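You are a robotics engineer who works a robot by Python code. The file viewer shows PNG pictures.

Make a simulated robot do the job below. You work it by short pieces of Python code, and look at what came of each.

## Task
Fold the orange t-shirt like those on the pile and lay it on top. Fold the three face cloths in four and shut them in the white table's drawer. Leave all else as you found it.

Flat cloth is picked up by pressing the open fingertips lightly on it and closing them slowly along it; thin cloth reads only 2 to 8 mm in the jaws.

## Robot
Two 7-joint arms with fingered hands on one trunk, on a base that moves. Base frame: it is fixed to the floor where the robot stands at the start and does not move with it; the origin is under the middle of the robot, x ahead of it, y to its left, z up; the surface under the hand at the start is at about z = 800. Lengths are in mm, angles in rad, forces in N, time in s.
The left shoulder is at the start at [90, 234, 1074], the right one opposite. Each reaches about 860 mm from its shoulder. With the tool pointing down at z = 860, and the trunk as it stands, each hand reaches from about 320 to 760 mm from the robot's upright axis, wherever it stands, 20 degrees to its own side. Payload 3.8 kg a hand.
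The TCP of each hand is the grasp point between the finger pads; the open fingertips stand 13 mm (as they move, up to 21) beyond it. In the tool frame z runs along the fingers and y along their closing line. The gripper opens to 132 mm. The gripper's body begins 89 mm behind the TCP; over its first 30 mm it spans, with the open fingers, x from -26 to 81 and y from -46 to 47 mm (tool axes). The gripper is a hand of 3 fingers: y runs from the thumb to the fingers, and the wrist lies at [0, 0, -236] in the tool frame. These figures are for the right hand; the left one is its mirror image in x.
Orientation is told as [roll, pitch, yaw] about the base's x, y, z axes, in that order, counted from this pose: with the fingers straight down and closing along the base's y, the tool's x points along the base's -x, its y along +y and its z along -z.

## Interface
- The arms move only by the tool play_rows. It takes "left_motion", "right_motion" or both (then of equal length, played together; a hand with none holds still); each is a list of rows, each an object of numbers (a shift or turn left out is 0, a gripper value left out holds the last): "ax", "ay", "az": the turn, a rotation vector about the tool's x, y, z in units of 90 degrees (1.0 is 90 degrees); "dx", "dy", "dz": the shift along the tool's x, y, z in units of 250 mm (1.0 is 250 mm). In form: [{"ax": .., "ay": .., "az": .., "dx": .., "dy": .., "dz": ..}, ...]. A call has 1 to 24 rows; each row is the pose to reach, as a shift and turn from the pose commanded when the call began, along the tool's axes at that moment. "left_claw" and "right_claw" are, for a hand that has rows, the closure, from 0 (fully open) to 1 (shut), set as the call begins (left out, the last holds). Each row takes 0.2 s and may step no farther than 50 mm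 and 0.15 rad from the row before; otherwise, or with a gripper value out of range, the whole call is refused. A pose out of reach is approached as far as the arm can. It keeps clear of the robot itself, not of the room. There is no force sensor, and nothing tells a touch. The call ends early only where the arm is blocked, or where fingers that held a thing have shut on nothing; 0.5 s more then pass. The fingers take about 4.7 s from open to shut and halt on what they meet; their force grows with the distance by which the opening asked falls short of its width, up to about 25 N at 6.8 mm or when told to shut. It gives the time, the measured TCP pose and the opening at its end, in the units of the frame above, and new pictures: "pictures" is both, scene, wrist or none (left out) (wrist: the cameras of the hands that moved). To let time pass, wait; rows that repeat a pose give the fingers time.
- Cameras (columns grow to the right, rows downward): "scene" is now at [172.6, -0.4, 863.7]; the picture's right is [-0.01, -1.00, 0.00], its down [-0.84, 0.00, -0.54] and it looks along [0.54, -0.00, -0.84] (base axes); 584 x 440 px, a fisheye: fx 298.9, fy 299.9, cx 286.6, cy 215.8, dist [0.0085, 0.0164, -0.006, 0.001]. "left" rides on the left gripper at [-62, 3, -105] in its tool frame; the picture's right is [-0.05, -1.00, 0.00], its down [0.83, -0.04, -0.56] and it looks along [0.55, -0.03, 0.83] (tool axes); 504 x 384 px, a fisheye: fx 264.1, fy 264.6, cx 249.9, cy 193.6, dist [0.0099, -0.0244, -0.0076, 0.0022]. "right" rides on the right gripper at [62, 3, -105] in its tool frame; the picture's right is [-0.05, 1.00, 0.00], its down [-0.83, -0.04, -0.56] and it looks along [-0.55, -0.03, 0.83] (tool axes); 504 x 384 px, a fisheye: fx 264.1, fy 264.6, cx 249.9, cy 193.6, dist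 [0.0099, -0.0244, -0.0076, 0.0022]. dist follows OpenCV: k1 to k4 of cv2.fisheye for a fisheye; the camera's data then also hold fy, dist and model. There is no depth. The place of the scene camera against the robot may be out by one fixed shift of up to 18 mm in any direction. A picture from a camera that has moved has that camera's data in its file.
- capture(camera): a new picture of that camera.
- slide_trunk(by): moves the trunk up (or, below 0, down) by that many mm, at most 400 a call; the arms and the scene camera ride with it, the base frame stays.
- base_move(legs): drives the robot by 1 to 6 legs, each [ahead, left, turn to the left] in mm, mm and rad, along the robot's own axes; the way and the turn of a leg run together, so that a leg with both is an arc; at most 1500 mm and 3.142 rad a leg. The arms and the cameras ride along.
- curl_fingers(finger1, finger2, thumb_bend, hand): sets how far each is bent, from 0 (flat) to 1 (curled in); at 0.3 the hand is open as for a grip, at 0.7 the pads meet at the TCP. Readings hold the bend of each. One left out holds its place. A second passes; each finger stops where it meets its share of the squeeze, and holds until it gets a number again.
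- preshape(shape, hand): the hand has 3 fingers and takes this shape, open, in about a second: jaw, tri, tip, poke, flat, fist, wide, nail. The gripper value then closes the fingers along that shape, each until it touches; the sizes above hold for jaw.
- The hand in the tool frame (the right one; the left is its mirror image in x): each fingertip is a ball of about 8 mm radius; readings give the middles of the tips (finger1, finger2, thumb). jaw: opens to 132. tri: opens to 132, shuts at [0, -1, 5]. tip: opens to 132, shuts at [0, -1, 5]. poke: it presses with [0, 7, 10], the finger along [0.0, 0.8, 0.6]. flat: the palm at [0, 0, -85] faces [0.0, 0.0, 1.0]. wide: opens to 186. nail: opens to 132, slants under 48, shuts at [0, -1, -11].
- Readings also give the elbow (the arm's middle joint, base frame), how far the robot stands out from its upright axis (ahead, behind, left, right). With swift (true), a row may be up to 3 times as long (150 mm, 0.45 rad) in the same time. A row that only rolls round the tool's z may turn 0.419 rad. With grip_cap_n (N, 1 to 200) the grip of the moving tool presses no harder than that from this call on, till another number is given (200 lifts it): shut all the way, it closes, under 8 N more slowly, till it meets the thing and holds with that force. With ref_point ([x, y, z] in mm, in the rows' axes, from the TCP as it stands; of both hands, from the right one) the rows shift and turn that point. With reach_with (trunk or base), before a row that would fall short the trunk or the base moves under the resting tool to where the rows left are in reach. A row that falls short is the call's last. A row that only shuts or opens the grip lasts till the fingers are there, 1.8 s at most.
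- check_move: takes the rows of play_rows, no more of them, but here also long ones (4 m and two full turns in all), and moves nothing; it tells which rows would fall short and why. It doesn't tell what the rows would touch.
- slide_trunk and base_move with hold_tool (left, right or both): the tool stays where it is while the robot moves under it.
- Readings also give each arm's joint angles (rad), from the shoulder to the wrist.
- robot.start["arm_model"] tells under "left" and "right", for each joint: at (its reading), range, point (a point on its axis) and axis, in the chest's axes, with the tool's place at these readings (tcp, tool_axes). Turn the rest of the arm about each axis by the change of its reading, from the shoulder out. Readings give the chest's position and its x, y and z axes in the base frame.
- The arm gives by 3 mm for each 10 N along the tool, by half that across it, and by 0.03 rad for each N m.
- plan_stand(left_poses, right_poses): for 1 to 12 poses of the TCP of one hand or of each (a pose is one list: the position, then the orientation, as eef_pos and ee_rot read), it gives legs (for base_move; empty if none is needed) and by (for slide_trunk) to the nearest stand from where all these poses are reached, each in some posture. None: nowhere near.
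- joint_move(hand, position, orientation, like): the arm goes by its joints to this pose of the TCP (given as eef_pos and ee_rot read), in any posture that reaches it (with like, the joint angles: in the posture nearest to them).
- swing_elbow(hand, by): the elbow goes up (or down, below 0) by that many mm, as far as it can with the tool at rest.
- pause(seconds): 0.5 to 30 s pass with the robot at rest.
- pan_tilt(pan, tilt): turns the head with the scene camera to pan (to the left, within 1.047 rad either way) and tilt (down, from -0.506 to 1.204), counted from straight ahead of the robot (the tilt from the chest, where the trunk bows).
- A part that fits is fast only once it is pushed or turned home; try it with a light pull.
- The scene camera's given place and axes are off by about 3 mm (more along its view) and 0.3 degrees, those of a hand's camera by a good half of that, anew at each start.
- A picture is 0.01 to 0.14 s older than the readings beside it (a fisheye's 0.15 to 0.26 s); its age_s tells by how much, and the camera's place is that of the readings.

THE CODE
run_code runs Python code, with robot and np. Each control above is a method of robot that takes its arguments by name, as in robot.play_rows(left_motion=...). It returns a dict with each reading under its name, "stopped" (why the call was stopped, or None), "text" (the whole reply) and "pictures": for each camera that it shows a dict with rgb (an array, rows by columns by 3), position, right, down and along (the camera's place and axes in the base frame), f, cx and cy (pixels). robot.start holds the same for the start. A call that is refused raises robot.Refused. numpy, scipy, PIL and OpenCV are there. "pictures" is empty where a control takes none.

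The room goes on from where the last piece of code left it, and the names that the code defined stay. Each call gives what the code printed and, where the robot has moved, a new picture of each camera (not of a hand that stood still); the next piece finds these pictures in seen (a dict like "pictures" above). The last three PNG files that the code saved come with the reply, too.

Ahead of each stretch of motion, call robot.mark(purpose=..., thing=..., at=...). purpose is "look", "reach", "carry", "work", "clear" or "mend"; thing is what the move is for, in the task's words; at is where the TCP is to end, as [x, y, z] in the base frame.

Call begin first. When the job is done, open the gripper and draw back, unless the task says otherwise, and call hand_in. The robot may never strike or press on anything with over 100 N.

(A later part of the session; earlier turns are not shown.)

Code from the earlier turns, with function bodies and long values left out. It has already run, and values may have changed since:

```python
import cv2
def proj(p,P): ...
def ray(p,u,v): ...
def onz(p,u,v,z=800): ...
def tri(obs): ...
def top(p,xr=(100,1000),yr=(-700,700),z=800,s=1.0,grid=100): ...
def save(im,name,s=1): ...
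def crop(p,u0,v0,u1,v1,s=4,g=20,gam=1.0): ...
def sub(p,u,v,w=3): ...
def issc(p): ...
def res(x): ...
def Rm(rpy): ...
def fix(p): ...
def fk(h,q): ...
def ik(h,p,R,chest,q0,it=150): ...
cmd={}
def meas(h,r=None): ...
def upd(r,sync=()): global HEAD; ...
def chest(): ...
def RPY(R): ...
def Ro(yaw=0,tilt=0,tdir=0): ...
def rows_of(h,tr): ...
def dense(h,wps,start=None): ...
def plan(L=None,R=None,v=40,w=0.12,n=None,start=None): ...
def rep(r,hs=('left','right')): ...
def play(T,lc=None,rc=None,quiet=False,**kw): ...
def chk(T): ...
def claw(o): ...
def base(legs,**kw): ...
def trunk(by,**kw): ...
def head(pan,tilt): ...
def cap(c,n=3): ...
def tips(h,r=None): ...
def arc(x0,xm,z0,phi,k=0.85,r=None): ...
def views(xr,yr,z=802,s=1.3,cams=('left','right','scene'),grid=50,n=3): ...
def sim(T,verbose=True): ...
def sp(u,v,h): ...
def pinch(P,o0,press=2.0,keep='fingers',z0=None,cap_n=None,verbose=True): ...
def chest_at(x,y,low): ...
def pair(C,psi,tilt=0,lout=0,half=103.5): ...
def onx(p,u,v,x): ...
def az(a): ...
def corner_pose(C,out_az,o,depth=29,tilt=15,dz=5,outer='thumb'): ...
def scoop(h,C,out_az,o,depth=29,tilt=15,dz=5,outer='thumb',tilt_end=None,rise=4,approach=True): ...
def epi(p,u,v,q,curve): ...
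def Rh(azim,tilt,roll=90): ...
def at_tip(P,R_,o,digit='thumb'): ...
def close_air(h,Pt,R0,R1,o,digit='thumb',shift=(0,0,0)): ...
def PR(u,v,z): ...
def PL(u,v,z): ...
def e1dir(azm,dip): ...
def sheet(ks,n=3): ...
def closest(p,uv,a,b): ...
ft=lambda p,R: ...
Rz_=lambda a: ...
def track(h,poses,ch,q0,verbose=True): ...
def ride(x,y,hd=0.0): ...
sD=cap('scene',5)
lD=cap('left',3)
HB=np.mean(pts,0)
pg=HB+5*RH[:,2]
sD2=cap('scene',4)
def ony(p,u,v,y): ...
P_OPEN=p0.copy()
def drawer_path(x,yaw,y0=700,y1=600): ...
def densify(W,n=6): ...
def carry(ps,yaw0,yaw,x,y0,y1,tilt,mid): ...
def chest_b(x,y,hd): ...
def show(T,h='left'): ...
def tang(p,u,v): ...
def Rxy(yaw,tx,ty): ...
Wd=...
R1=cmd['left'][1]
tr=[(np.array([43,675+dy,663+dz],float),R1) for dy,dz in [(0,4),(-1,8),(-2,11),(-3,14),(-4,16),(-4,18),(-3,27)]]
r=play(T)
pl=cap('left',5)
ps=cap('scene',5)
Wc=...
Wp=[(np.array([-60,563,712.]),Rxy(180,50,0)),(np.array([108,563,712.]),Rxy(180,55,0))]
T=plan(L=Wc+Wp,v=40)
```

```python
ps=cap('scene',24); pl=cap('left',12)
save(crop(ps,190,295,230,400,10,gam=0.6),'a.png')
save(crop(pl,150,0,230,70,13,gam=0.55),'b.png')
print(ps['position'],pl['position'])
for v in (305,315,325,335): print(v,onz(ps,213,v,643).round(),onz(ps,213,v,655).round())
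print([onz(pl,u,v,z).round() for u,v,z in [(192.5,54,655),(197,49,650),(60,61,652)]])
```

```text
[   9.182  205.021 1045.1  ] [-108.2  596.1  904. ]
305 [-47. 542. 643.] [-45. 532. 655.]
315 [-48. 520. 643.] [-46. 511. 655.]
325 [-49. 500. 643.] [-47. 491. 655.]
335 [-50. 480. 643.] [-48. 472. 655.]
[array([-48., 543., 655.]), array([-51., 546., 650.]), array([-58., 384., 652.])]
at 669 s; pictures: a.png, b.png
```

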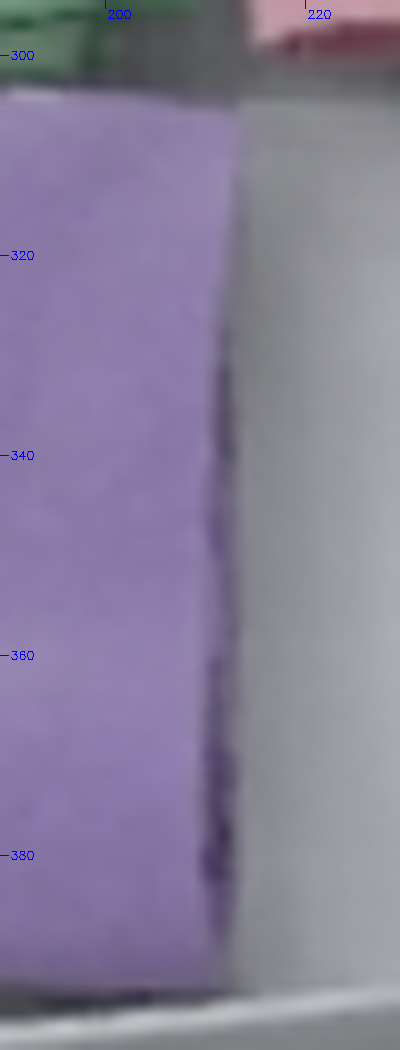

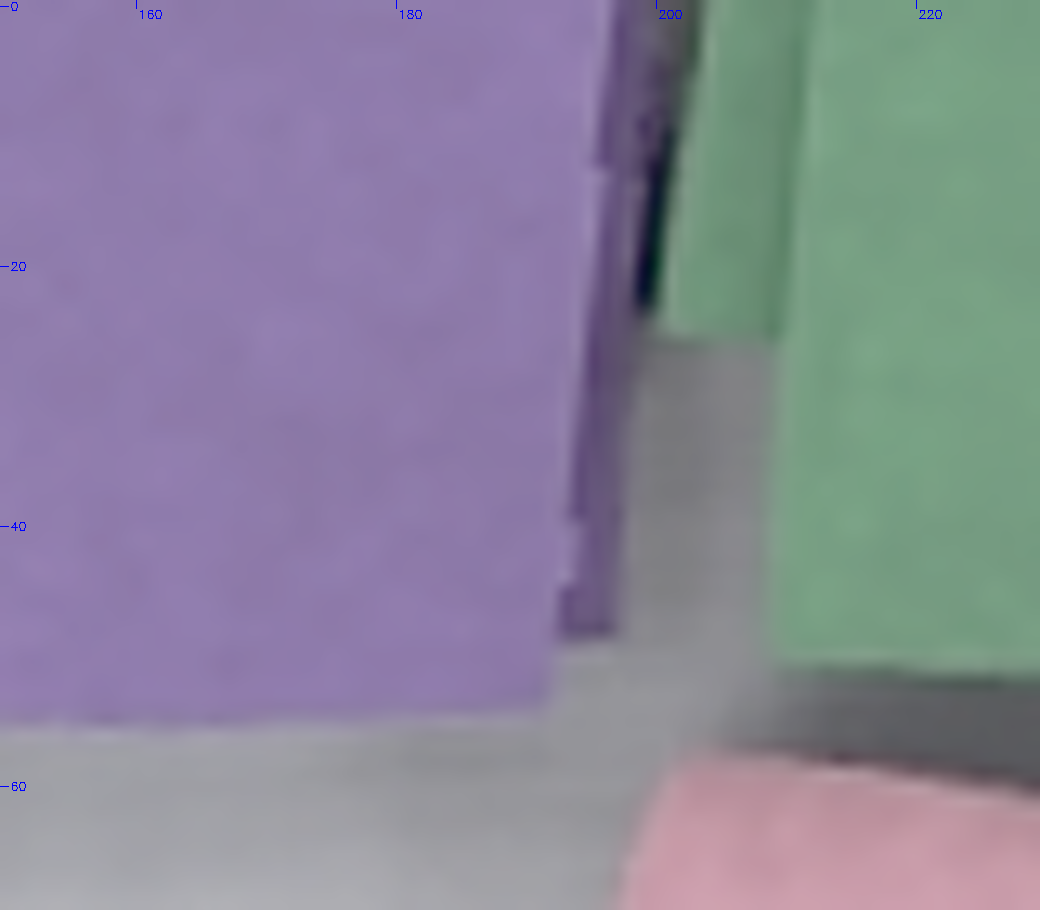

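```python
print('table edge',[onz(pl,u,v,800).round() for u,v in [(200,280),(280,283)]],[onz(ps,u,v,800).round() for u,v in [(305,250),(345,340)]])
print('panel outer',[onz(ps,u,v,741).round() for u,v in [(126,200),(94,285),(65,404)]])
Wc=[(np.array([-120,585,822.]),Rxy(180,13,-20)),(np.array([-225,566,805.]),Rxy(180,27,-22)),(np.array([-262,563,760.]),Rxy(180,36,-15)),(np.array([-256,563,712.]),Rxy(180,40,-8))]
Wp=[(np.array([-80,563,712.]),Rxy(180,48,-4)),(np.array([105,563,712.]),Rxy(180,55,0))]
T=plan(L=Wc+Wp,v=35); print(sim(T)); chk(T); show(T)
```

```text
table edge [array([ 95., 563., 800.]), array([ 95., 631., 800.])] [array([ 92., 477., 800.]), array([ 95., 341., 800.])]
panel outer [array([-225.,  774.,  741.]), array([-222.,  520.,  741.]), array([-219.,  328.,  741.])]
left err 0.2 margins [1.45 0.62 0.76 0.56 1.29 1.18 1.17] q4 1.54 1.95 elbow z 1078
True
every row is in reach
left fingertips at the last pose, as now bent (base frame): [[103.0, 539.0, 700.0], [116.0, 539.0, 720.0], [109.0, 589.0, 711.0]]
[-37. 599. 812.] 0.0 [ 0.91  1.71 -1.4   1.95 -1.58  0.73  1.47] [-310.  561. 1229.]
[-50. 597. 815.] 0.1 [ 0.89  1.75 -1.4   1.94 -1.44  0.71  1.33] [-318.  557. 1236.]
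[-71. 593. 819.] 0.1 [ 0.86  1.79 -1.41  1.9  -1.22  0.71  1.11] [-328.  552. 1244.]
[-100.  588.  822.] 0.2 [ 0.8   1.83 -1.42  1.84 -0.96  0.75  0.83] [-338.  546. 1251.]
[-130.  583.  822.] 0.1 [ 0.74  1.87 -1.45  1.79 -0.74  0.78  0.58] [-346.  540. 1258.]
[-163.  577.  819.] 0.0 [ 0.65  1.92 -1.5   1.8  -0.51  0.72  0.28] [-357.  531. 1270.]
[-196.  570.  813.] 0.0 [ 0.59  1.95 -1.58  1.77 -0.24  0.72 -0.04] [-363.  527. 1274.]
[-224.  566.  805.] 0.1 [ 0.54  1.94 -1.67  1.71 -0.01  0.77 -0.34] [-365.  527. 1269.]
[-251.  564.  785.] 0.0 [ 0.47  1.89 -1.76  1.67  0.29  0.78 -0.7 ] [-367.  530. 1255.]
[-262.  563.  755.] 0.2 [ 0.39  1.79 -1.8   1.6   0.56  0.83 -1.  ] [-366.  537. 1224.]
[-258.  563.  716.] 0.1 [ 0.32  1.68 -1.79  1.54  0.76  0.82 -1.21] [-366.  540. 1187.]
[-248.  563.  712.] 0.0 [ 0.3   1.66 -1.77  1.55  0.84  0.82 -1.29] [-366.  540. 1181.]
[-223.  563.  712.] 0.0 [ 0.32  1.65 -1.74  1.59  0.87  0.78 -1.32] [-363.  542. 1180.]
[-188.  563.  712.] 0.0 [ 0.36  1.64 -1.71  1.63  0.91  0.72 -1.34] [-358.  544. 1177.]
[-148.  563.  712.] 0.0 [ 0.4   1.62 -1.67  1.67  0.95  0.64 -1.37] [-351.  547. 1172.]
[-108.  563.  712.] 0.1 [ 0.43  1.59 -1.63  1.7   1.01  0.57 -1.41] [-343.  551. 1164.]
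[-73. 563. 712.] 0.1 [ 0.45  1.56 -1.58  1.71  1.07  0.51 -1.46] [-336.  553. 1154.]
[-40. 563. 712.] 0.1 [ 0.47  1.52 -1.54  1.72  1.13  0.46 -1.51] [-328.  555. 1144.]
[ -8. 563. 712.] 0.1 [ 0.49  1.47 -1.49  1.71  1.19  0.41 -1.57] [-319.  557. 1131.]
[ 24. 563. 712.] 0.1 [ 0.5   1.42 -1.44  1.7   1.26  0.36 -1.63] [-309.  557. 1118.]
[ 57. 563. 712.] 0.2 [ 0.52  1.36 -1.39  1.67  1.33  0.31 -1.71] [-298.  557. 1103.]
[ 81. 563. 712.] 0.2 [ 0.53  1.32 -1.34  1.65  1.39  0.27 -1.77] [-289.  556. 1090.]
[ 97. 563. 712.] 0.2 [ 0.53  1.28 -1.32  1.63  1.42  0.25 -1.81] [-283.  555. 1082.]
[105. 563. 712.] 0.1 [ 0.53  1.27 -1.3   1.62  1.44  0.24 -1.83] [-279.  554. 1078.]
at 669 s; pictures: scene
```

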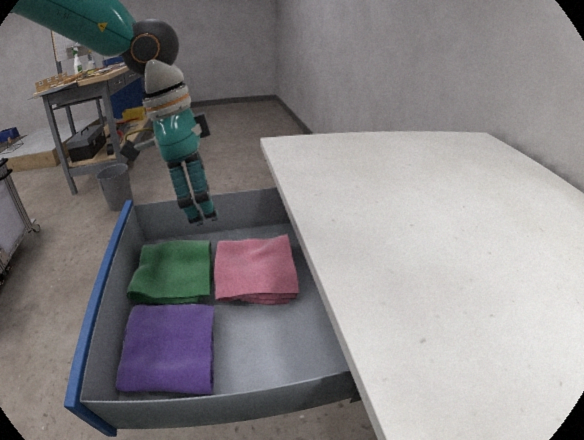

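```python
print([onz(ps,u,438,z).round() for u in (120,250,370) for z in (600,740)])
Wc[-1]=(np.array([-262,563,712.]),Rxy(180,40,-8)); Wc[-2]=(np.array([-266,563,760.]),Rxy(180,36,-15))
robot.mark(purpose='reach',thing="white table's drawer",at=[-262,563,712])
T=plan(L=Wc,v=32); r=play(T,lc=1); print(tips('left').round())
pl=cap('left'); ps=cap('scene')
save(pl['rgb'],'a.png',2); save(ps['rgb'],'b.png',2)
```

```text
[array([-213.,  331.,  600.]), array([-143.,  292.,  740.]), array([-18., 319., 600.]), array([ -9., 283., 740.]), array([145., 278., 600.]), array([102., 255., 740.])]
t=671.5 stopped=None
 left: [-262.7  562.8  712.9] err [-0.7 -0.2  0.9] roterr [ 0.2  0.  -0. ] open 0.0 q [ 0.31  1.67 -1.8   1.54  0.83  0.84 -1.29] elbow [-365.9, 540.0, 1182.9]
[[-269.  558.  702.]
 [-251.  558.  718.]
 [-260.  568.  710.]]
at 672 s; pictures: scene, left, a.png, b.png
```

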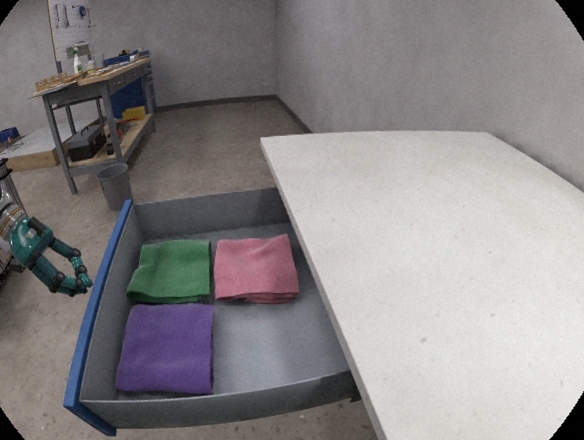

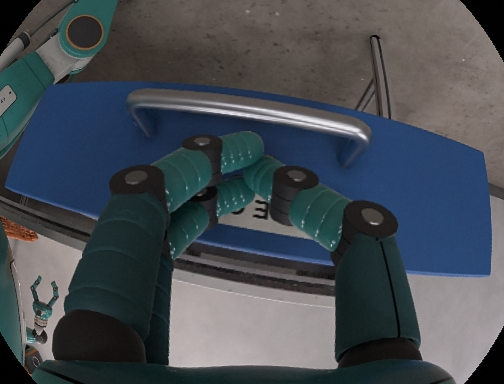

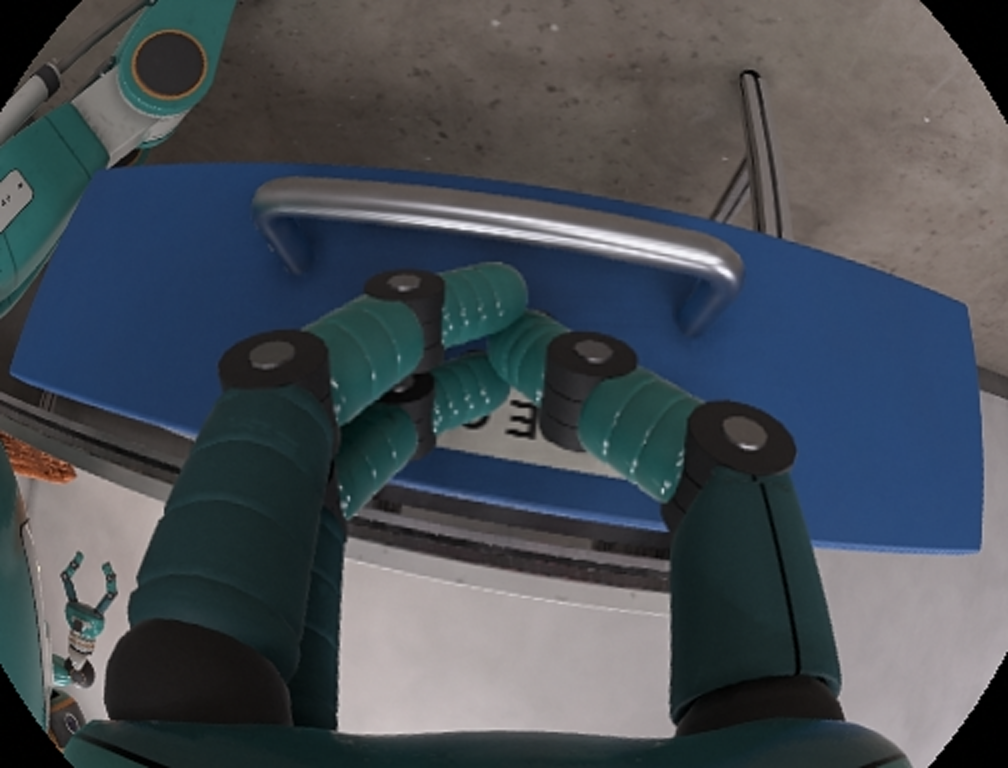

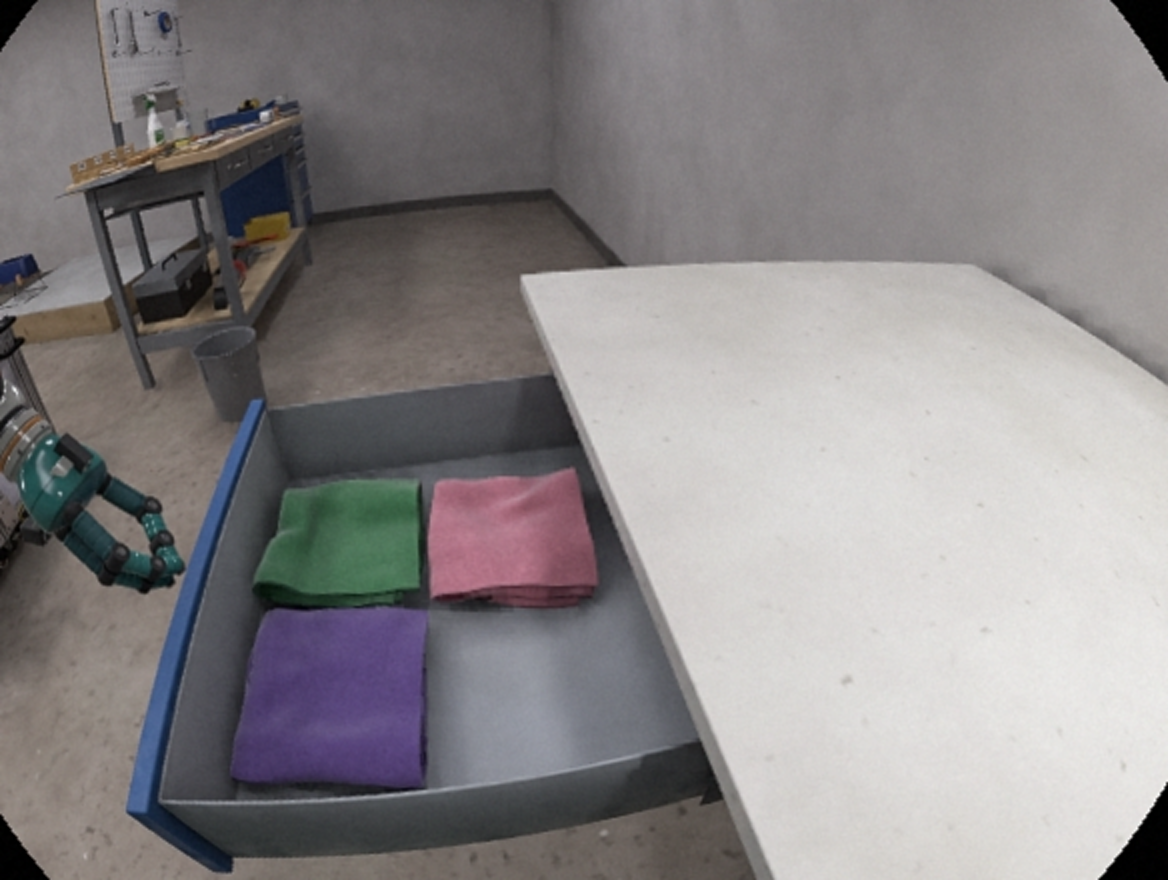

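```python
robot.mark(purpose='work',thing="white table's drawer",at=[104,563,710])
T=plan(L=[(np.array([-80,563,711.]),Rxy(180,46,-8)),(np.array([88,563,710.]),Rxy(180,52,-8))],v=17)
print(len(T['left']),sim(T)); chk(T)
r=play(T); print(tips('left').round())
pl=cap('left'); ps=cap('scene')
save(pl['rgb'],'a.png',2); save(ps['rgb'],'b.png',2)
```

```text
left err 0.3 margins [1.47 0.9  0.77 0.83 1.9  1.17 1.72] q4 1.54 1.68 elbow z 1104
25 True
every row is in reach
left fingertips at the last pose, as now bent (base frame): [[84.0, 558.0, 700.0], [99.0, 558.0, 719.0], [91.0, 568.0, 709.0]]
t=677.4 stopped=None
 left: [ 88.8 562.1 711.1] err [ 0.8 -0.9  1.1] roterr [-0.2  0.   0.2] open 0.0 q [ 0.74  1.32 -1.58  1.57  0.99  0.34 -1.22] elbow [-257.1, 568.1, 1106.1]
[[ 85. 558. 699.]
 [ 99. 558. 719.]
 [ 91. 566. 709.]]
at 677 s; pictures: scene, left, a.png, b.png
```

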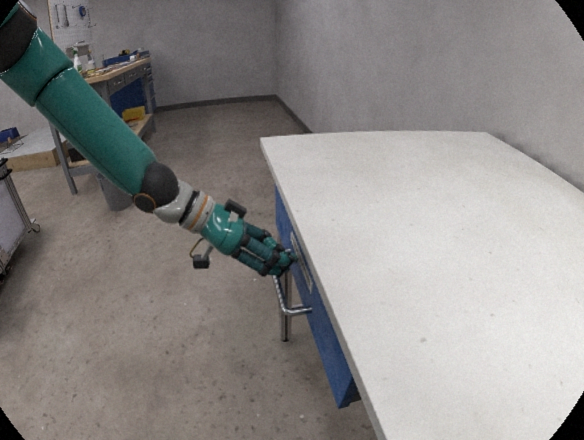

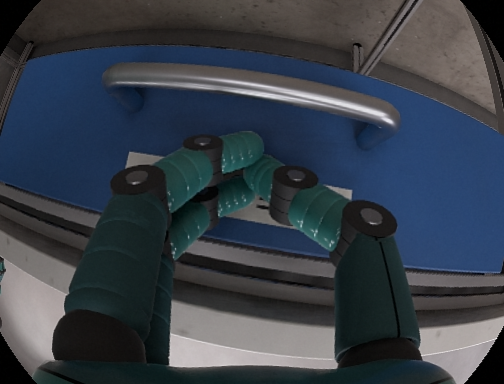

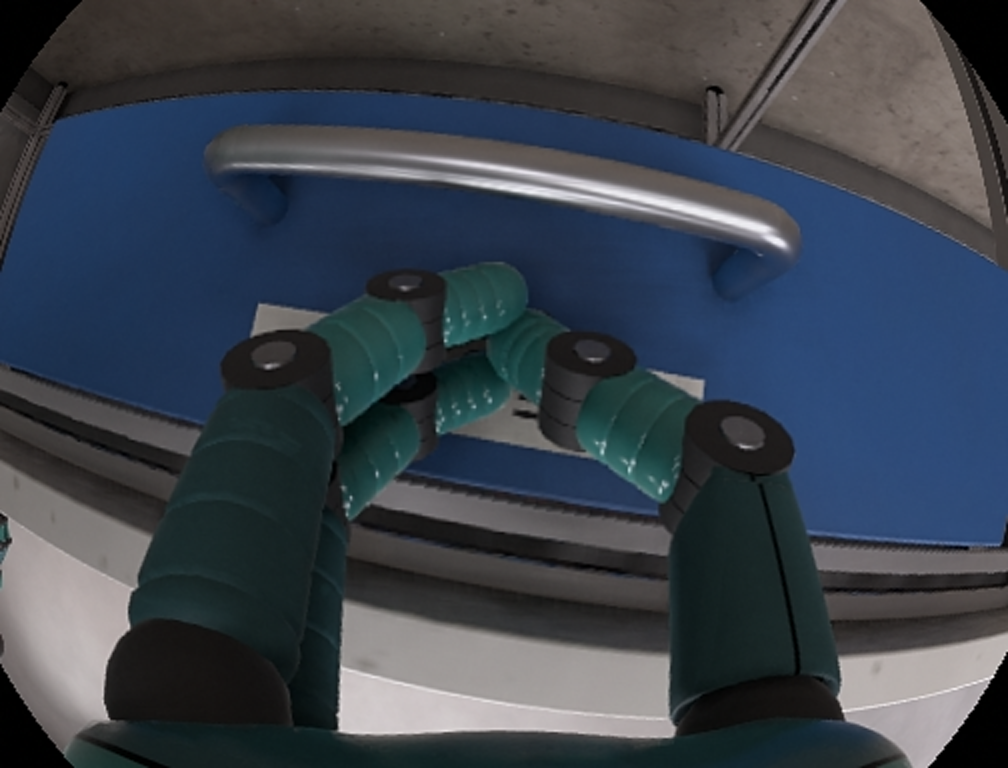

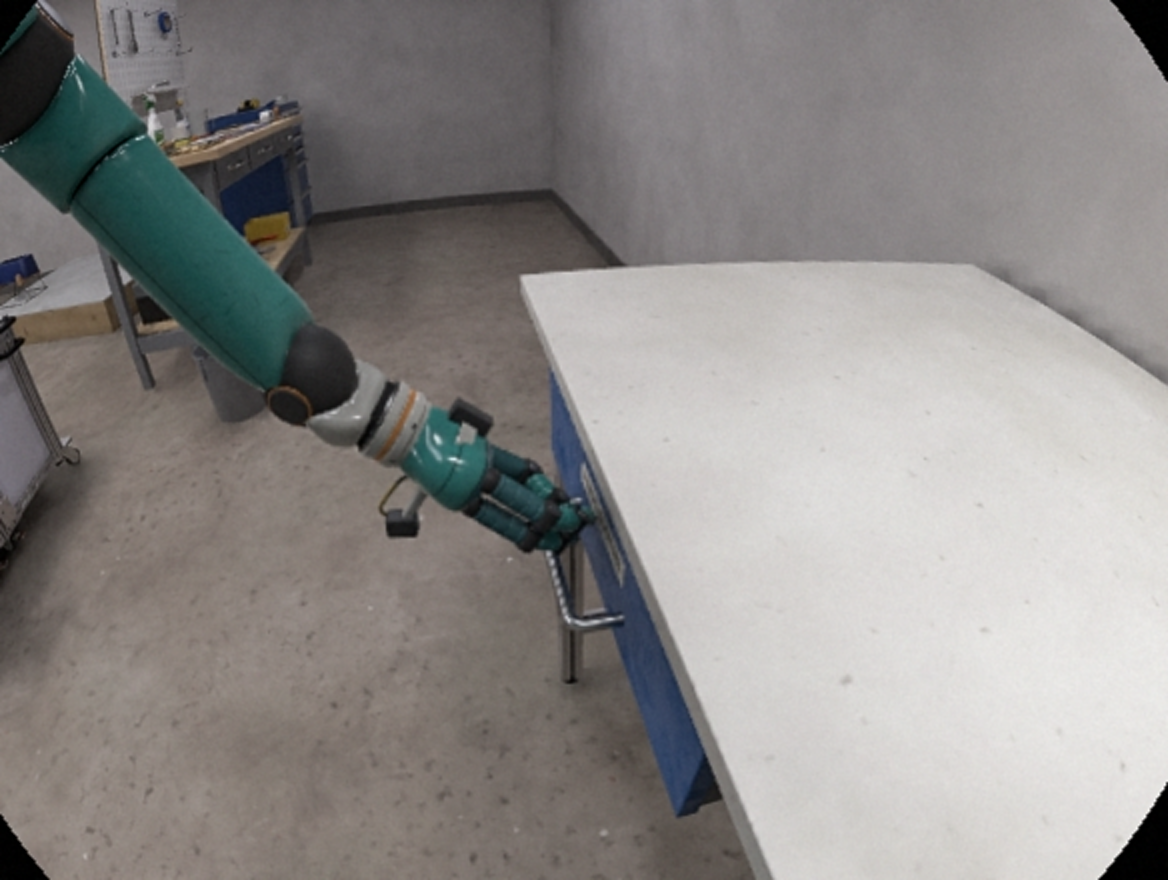

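```python
R1=cmd['left'][1]
r=play({'left':[(np.array([x,563,710.]),R1) for x in (92,96,100,103,105)]}); print(tips('left').round(1),r['left_fingertips'])
pl=cap('left'); ps=cap('scene')
save(pl['rgb'],'a.png',2); save(crop(ps,240,160,400,430,4,gam=0.8),'b.png')
```

```text
t=678.5 stopped=None
 left: [ 91.9 561.5 709.5] err [-13.1  -1.5  -0.5] roterr [-0.2  0.7  0.1] open 0.0 q [ 0.75  1.31 -1.59  1.56  0.98  0.32 -1.2 ] elbow [-252.9, 568.0, 1104.8]
[[ 87.8 557.6 697.1]
 [100.8 558.3 718.6]
 [ 94.6 565.7 707.2]] [[-12.5, 2.5, 4.9], [12.4, 3.8, 1.7], [0.1, -4.6, 3.0]]
at 679 s; pictures: scene, left, a.png, b.png
```

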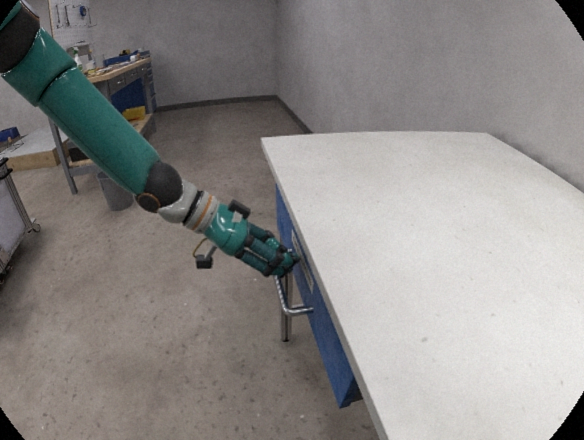

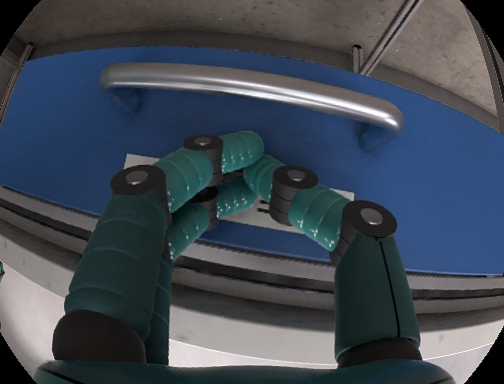

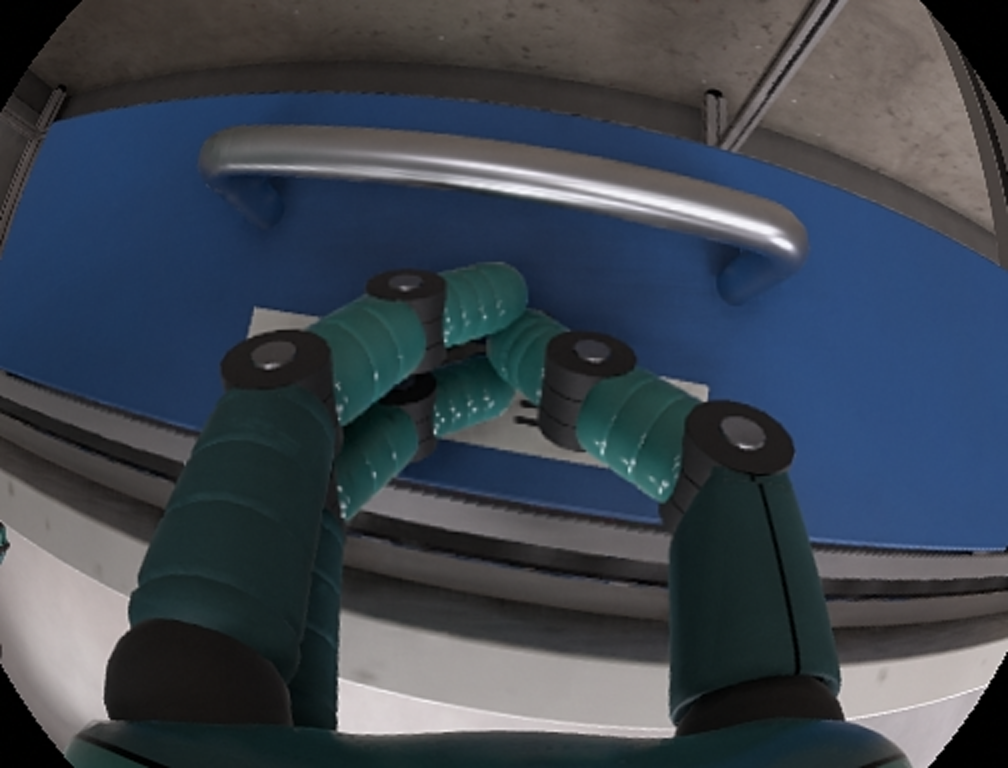

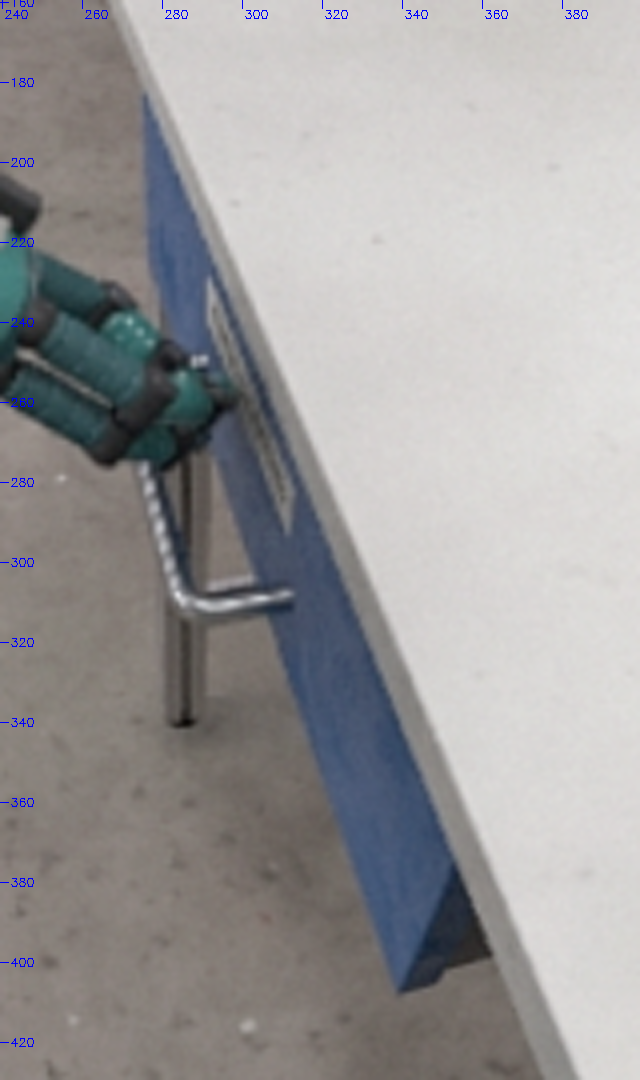

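```python
plJ=pl; psJ=ps
robot.mark(purpose='clear',thing="white table's drawer",at=[20,563,745])
T=plan(L=[(np.array([75,563,712.]),R1),(np.array([20,563,745.]),R1)],v=25)
r=play(T,lc=claw(60))
pl=cap('left',6); ps=cap('scene',6)
save(pl['rgb'],'a.png',2); save(crop(ps,240,160,400,430,4,gam=0.8),'b.png')
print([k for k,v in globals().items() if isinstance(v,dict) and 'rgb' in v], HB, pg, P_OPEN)
```

```text
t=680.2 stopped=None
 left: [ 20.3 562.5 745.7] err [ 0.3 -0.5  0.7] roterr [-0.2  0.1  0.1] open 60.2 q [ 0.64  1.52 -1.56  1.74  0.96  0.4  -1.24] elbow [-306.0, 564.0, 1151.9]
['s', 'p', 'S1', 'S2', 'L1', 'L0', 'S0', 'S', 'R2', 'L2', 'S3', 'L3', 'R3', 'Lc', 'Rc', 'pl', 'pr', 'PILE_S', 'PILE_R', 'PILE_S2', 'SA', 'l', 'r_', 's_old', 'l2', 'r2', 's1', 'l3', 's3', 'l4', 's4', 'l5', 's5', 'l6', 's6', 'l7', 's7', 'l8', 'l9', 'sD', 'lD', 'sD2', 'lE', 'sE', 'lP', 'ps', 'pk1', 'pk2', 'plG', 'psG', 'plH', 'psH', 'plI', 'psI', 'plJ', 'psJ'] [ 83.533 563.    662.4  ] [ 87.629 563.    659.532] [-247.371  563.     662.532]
at 680 s; pictures: scene, left, a.png, b.png
```

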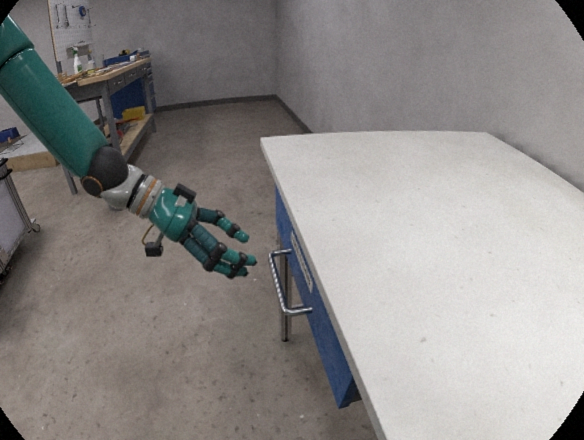

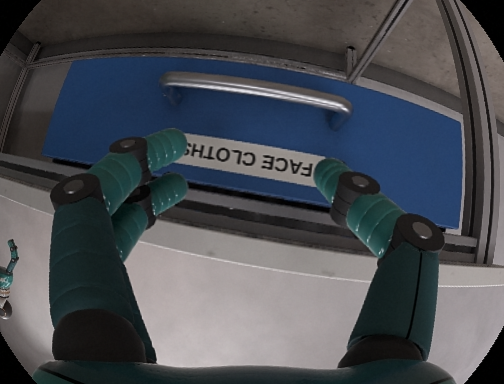

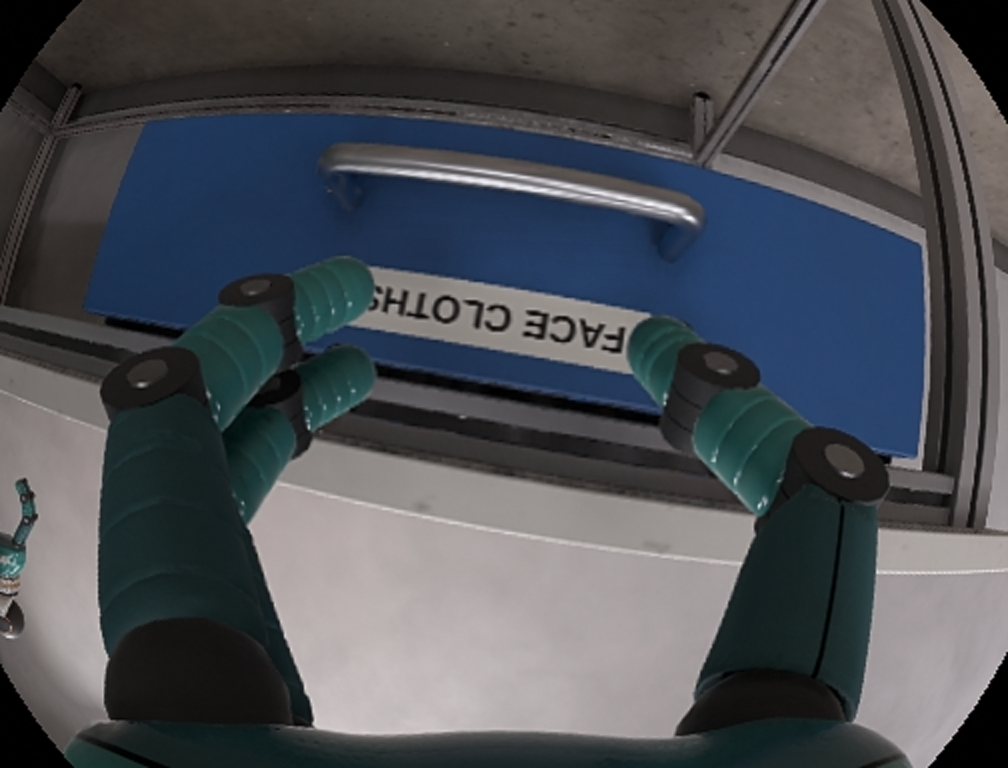

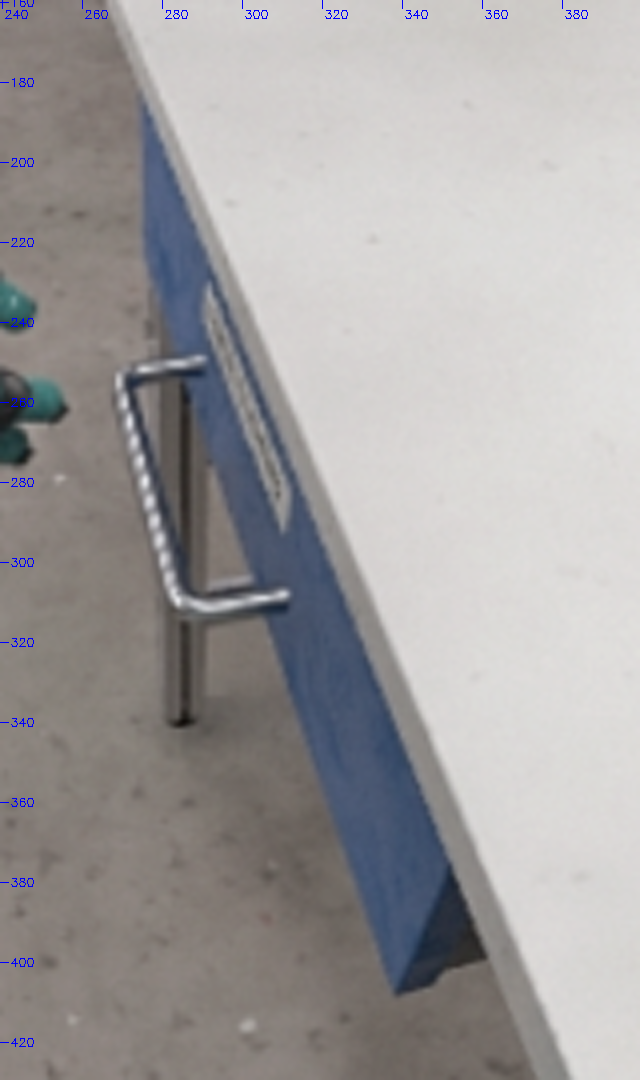

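```python
plK=pl; psK=ps
for n in ['l5','l6','l7','l8','l9','lD','lE','lP','sD','sD2','sE']:
    p=globals()[n]; print(n,np.round(p['position']),np.round(p['along'],2))
im=np.vstack([np.hstack([globals()[n]['rgb'] for n in row]) for row in (['l8','l9'],['lD','lE'])]); save(im,'a.png',1.3)
save(np.hstack([sD['rgb'],sD2['rgb']]),'b.png',1.2)
print('bar now',tri([(plK,166,78),(psK,284,310)]),tri([(plK,348,106),(psK,269.5,254)]))
print('feet',tri([(plK,176,100),(psK,311,308.5)]),tri([(plK,334,126),(psK,290.5,249.5)]))
```

```text
l5 [307. 742. 922.] [ 0.33  0.78 -0.54]
l6 [334. 764. 932.] [ 0.47  0.76 -0.44]
l7 [ 292. 1020.  941.] [ 0.24 -0.16 -0.96]
l8 [ 346. 1076.  796.] [ 0.18 -0.98 -0.03]
l9 [ 376. 1046.  792.] [ 0.31 -0.94  0.17]
lD [ -79.  364. 1082.] [-0.16  0.   -0.99]
lE [  -9.  352. 1071.] [-0.55 -0.03 -0.83]
lP [ 393.  354. 1071.] [-0.55 -0.04 -0.83]
sD [-336.  155. 1055.] [ 0.71  0.52 -0.48]
sD2 [-336.  155. 1056.] [ 0.71  0.52 -0.48]
sE [-336.  155. 1055.] [ 0.71  0.52 -0.48]
bar now (array([ 66.959, 485.825, 674.078]), [0.9569519892095415, 0.9569519892096687]) (array([ 67.263, 619.011, 675.43 ]), [1.706716043748727, 1.706716043748647])
feet (array([108.907, 480.74 , 673.436]), [1.6900843111044912, 1.690084311104574]) (array([107.525, 620.404, 677.21 ]), [1.139700665269994, 1.1397006652698924])
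at 680 s; pictures: a.png, b.png
```

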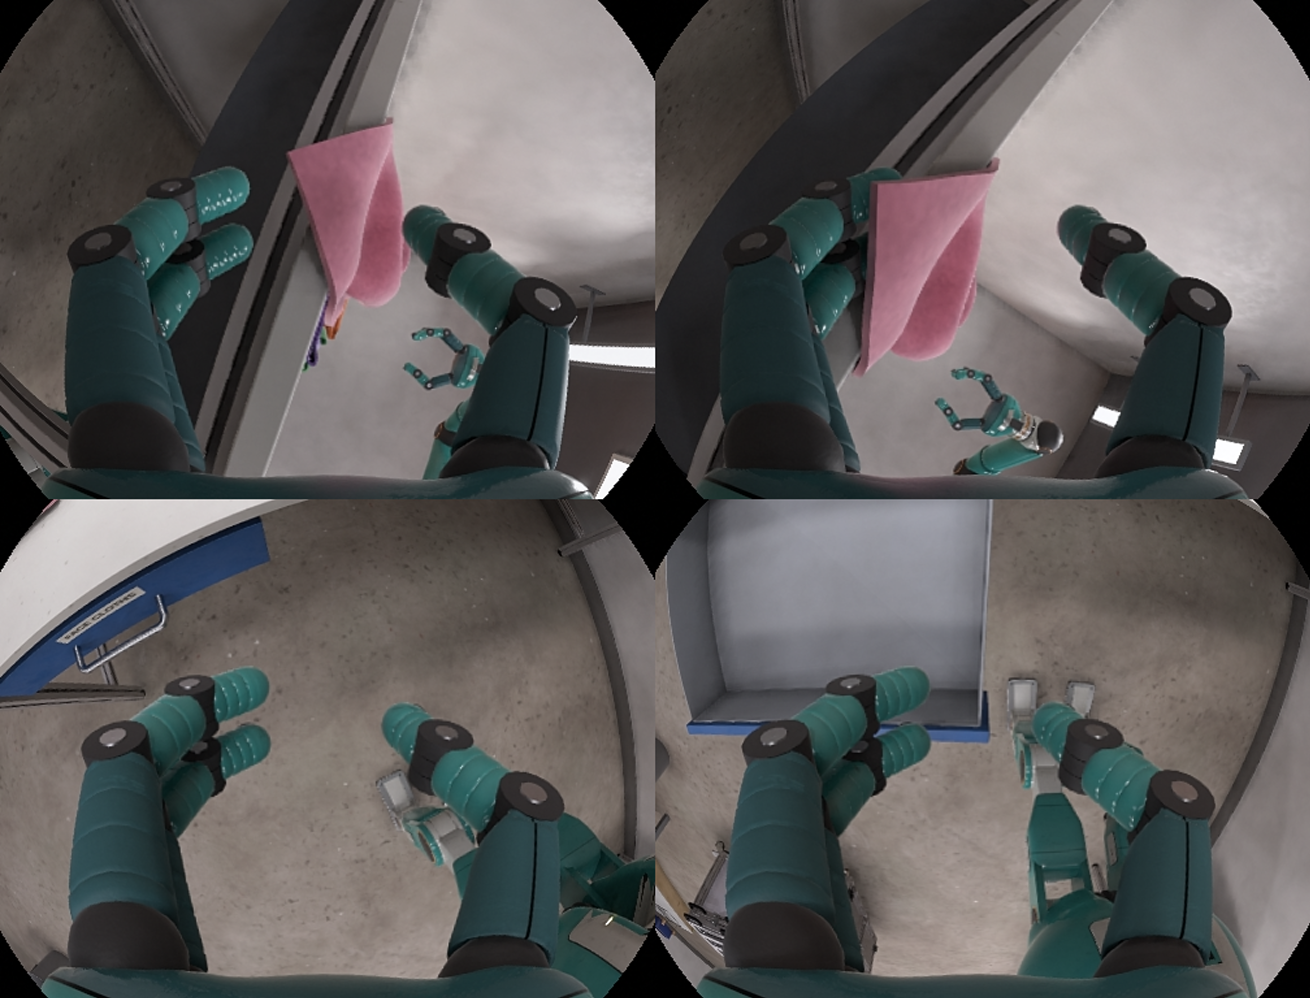

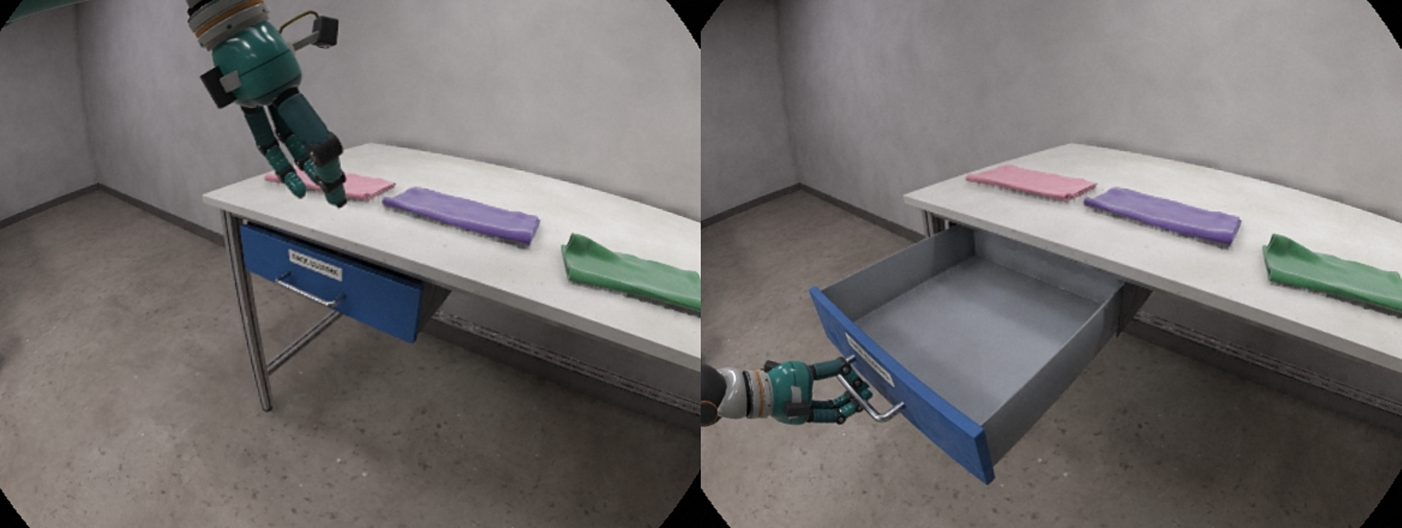

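```python
save(crop(sD,160,150,400,300,5,gam=0.8),'a.png')
save(crop(lD,0,0,230,170,5,gam=0.8),'b.png')
save(crop(psK,310,350,380,425,12,gam=0.55),'c.png')
```

```text
at 680 s; pictures: a.png, b.png, c.png
```

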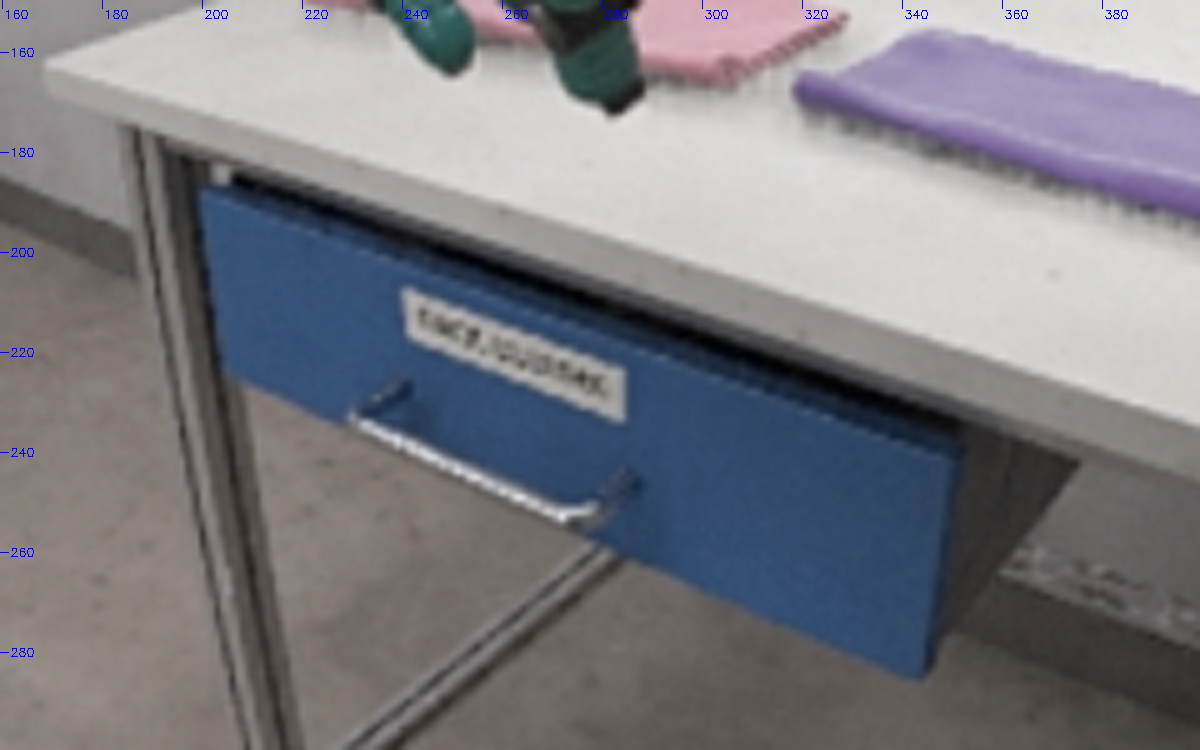

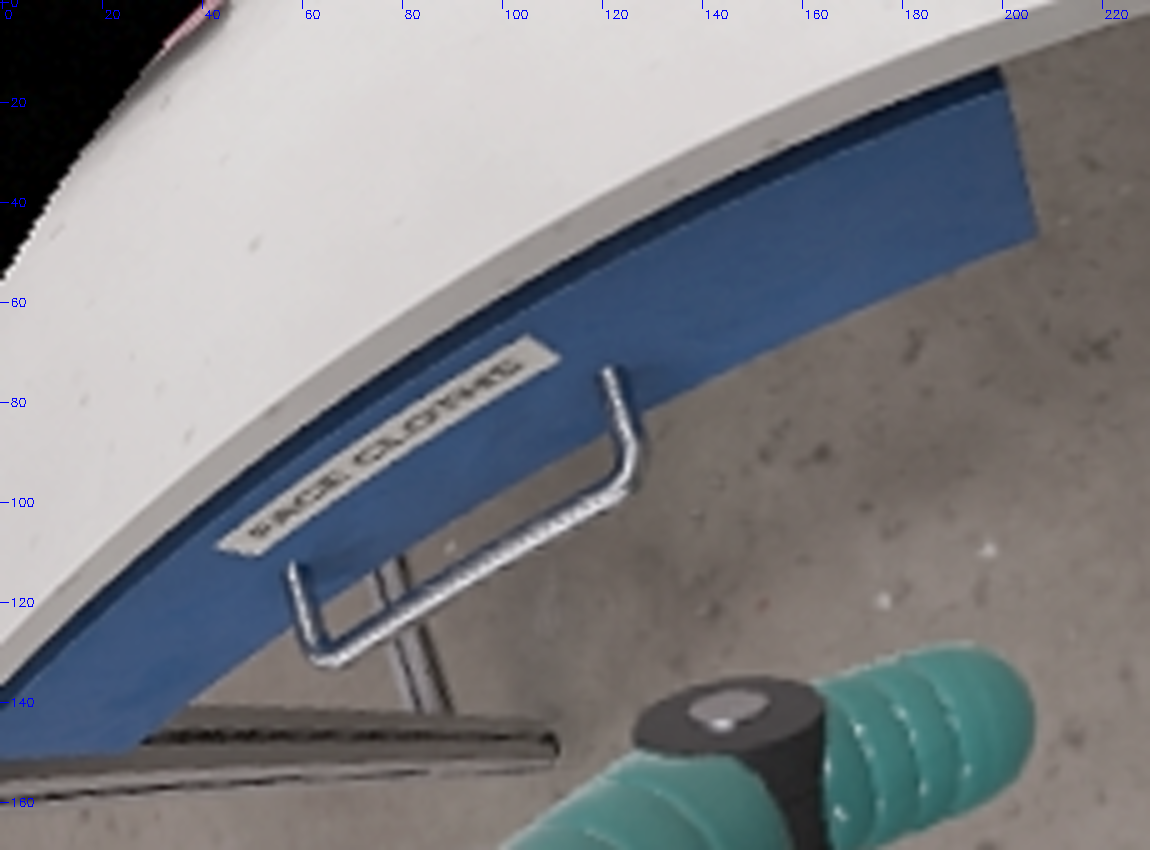

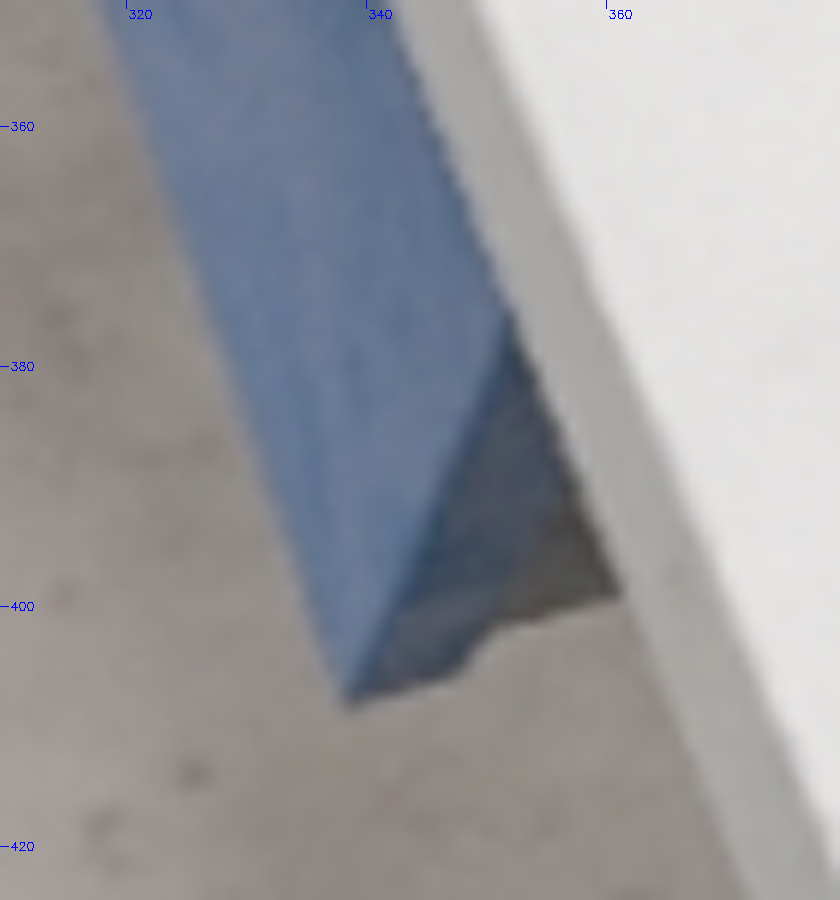

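```python
def edge_pts(p,x0,z0,ys,half=4):
    "refine the table top's front edge in a picture near its predicted place"
    g=cv2.GaussianBlur(p['rgb'].astype(np.float32).mean(2),(0,0),0.7); out=[]
    from scipy.ndimage import map_coordinates as mc
    for y in ys:
        a=np.array(proj(p,np.array([x0,y,z0]))).ravel()[:2]; b=np.array(proj(p,np.array([x0,y+5,z0]))).ravel()[:2]
        t=(b-a)/np.linalg.norm(b-a); n=np.array([-t[1],t[0]]); s=np.arange(-half,half+.01,.1)
        v=mc(g,[a[1]+s*n[1],a[0]+s*n[0]],order=1); k=np.argmax(np.abs(np.gradient(v))); out.append(a+s[k]*n)
    return out
print('OLD feet',tri([(sD,241,227.5),(lD,58,112.5)]),tri([(sD,285.5,245),(lD,121.5,74)]))
print('OLD panel corners',tri([(sD,350,242),(lD,200.5,17.5)]),tri([(sD,344,285.5),(lD,207,47)]))
for z in (795,800,805,810):
    print(z,'old edge',[onz(sD,*uv,z).round(1)[:2] for uv in [(169,162.5),(400,234.5)]],[onz(lD,*uv,z).round(1)[:2] for uv in [(0,128),(100,51.5),(209,0)]])
print('NEW panel corners',tri([(plK,72.5,62),(psK,338.3,408.5)]))
for z in (795,800,805,810):
    print(z,'new edge',[onz(psK,*uv,z).round(1)[:2] for uv in [(260.3,137.5),(349.8,350),(379.5,420)]],[onz(plK,*uv,z).round(1)[:2] for uv in [(140,241),(350,284),(460,286)]])
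```

```text
OLD feet (array([126.925, 640.569, 661.015]), [1.0407444482796782, 1.0407444482795276]) (array([118.598, 489.907, 672.493]), [1.9012868911499006, 1.9012868911497252])
OLD panel corners (array([119.221, 337.293, 739.299]), [0.23391061942627156, 0.23391061942613528]) (array([119.563, 337.842, 626.446]), [0.6406167899767073, 0.6406167899767026])
795 old edge [array([108.3, 914.7]), array([110. , 242.7])] [array([109.8, 679. ]), array([106.1, 470. ]), array([108.2, 323.8])]
800 old edge [array([ 99.8, 900.1]), array([101.4, 241.1])] [array([106.5, 673.5]), array([102.9, 468.2]), array([105. , 324.5])]
805 old edge [array([ 91.2, 885.5]), array([ 92.8, 239.4])] [array([103.3, 668. ]), array([ 99.7, 466.3]), array([101.7, 325.2])]
810 old edge [array([ 82.7, 870.9]), array([ 84.3, 237.7])] [array([100. , 662.5]), array([ 96.4, 464.5]), array([ 98.5, 325.9])]
NEW panel corners (array([110.725, 329.22 , 626.719]), [1.8946304757589125, 1.8946304757588268])
795 new edge [array([ 96.5, 911. ]), array([ 97.5, 331.2]), array([ 98.2, 257.8])] [array([ 78.1, 488.7]), array([ 53.4, 632. ]), array([ 60.9, 738.4])]
800 new edge [array([ 94.8, 896.8]), array([ 95.7, 328.7]), array([ 96.5, 256.7])] [array([104.9, 476.7]), array([ 76.5, 641.6]), array([ 85.1, 764.1])]
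805 new edge [array([ 93. , 882.6]), array([ 93.9, 326.1]), array([ 94.7, 255.7])] [array([131.7, 464.7]), array([ 99.5, 651.3]), array([109.3, 789.7])]
810 new edge [array([ 91.3, 868.4]), array([ 92.2, 323.6]), array([ 92.9, 254.6])] [array([158.5, 452.8]), array([122.6, 660.9]), array([133.5, 815.4])]
at 680 s; pictures: none, as the robot has not moved
```

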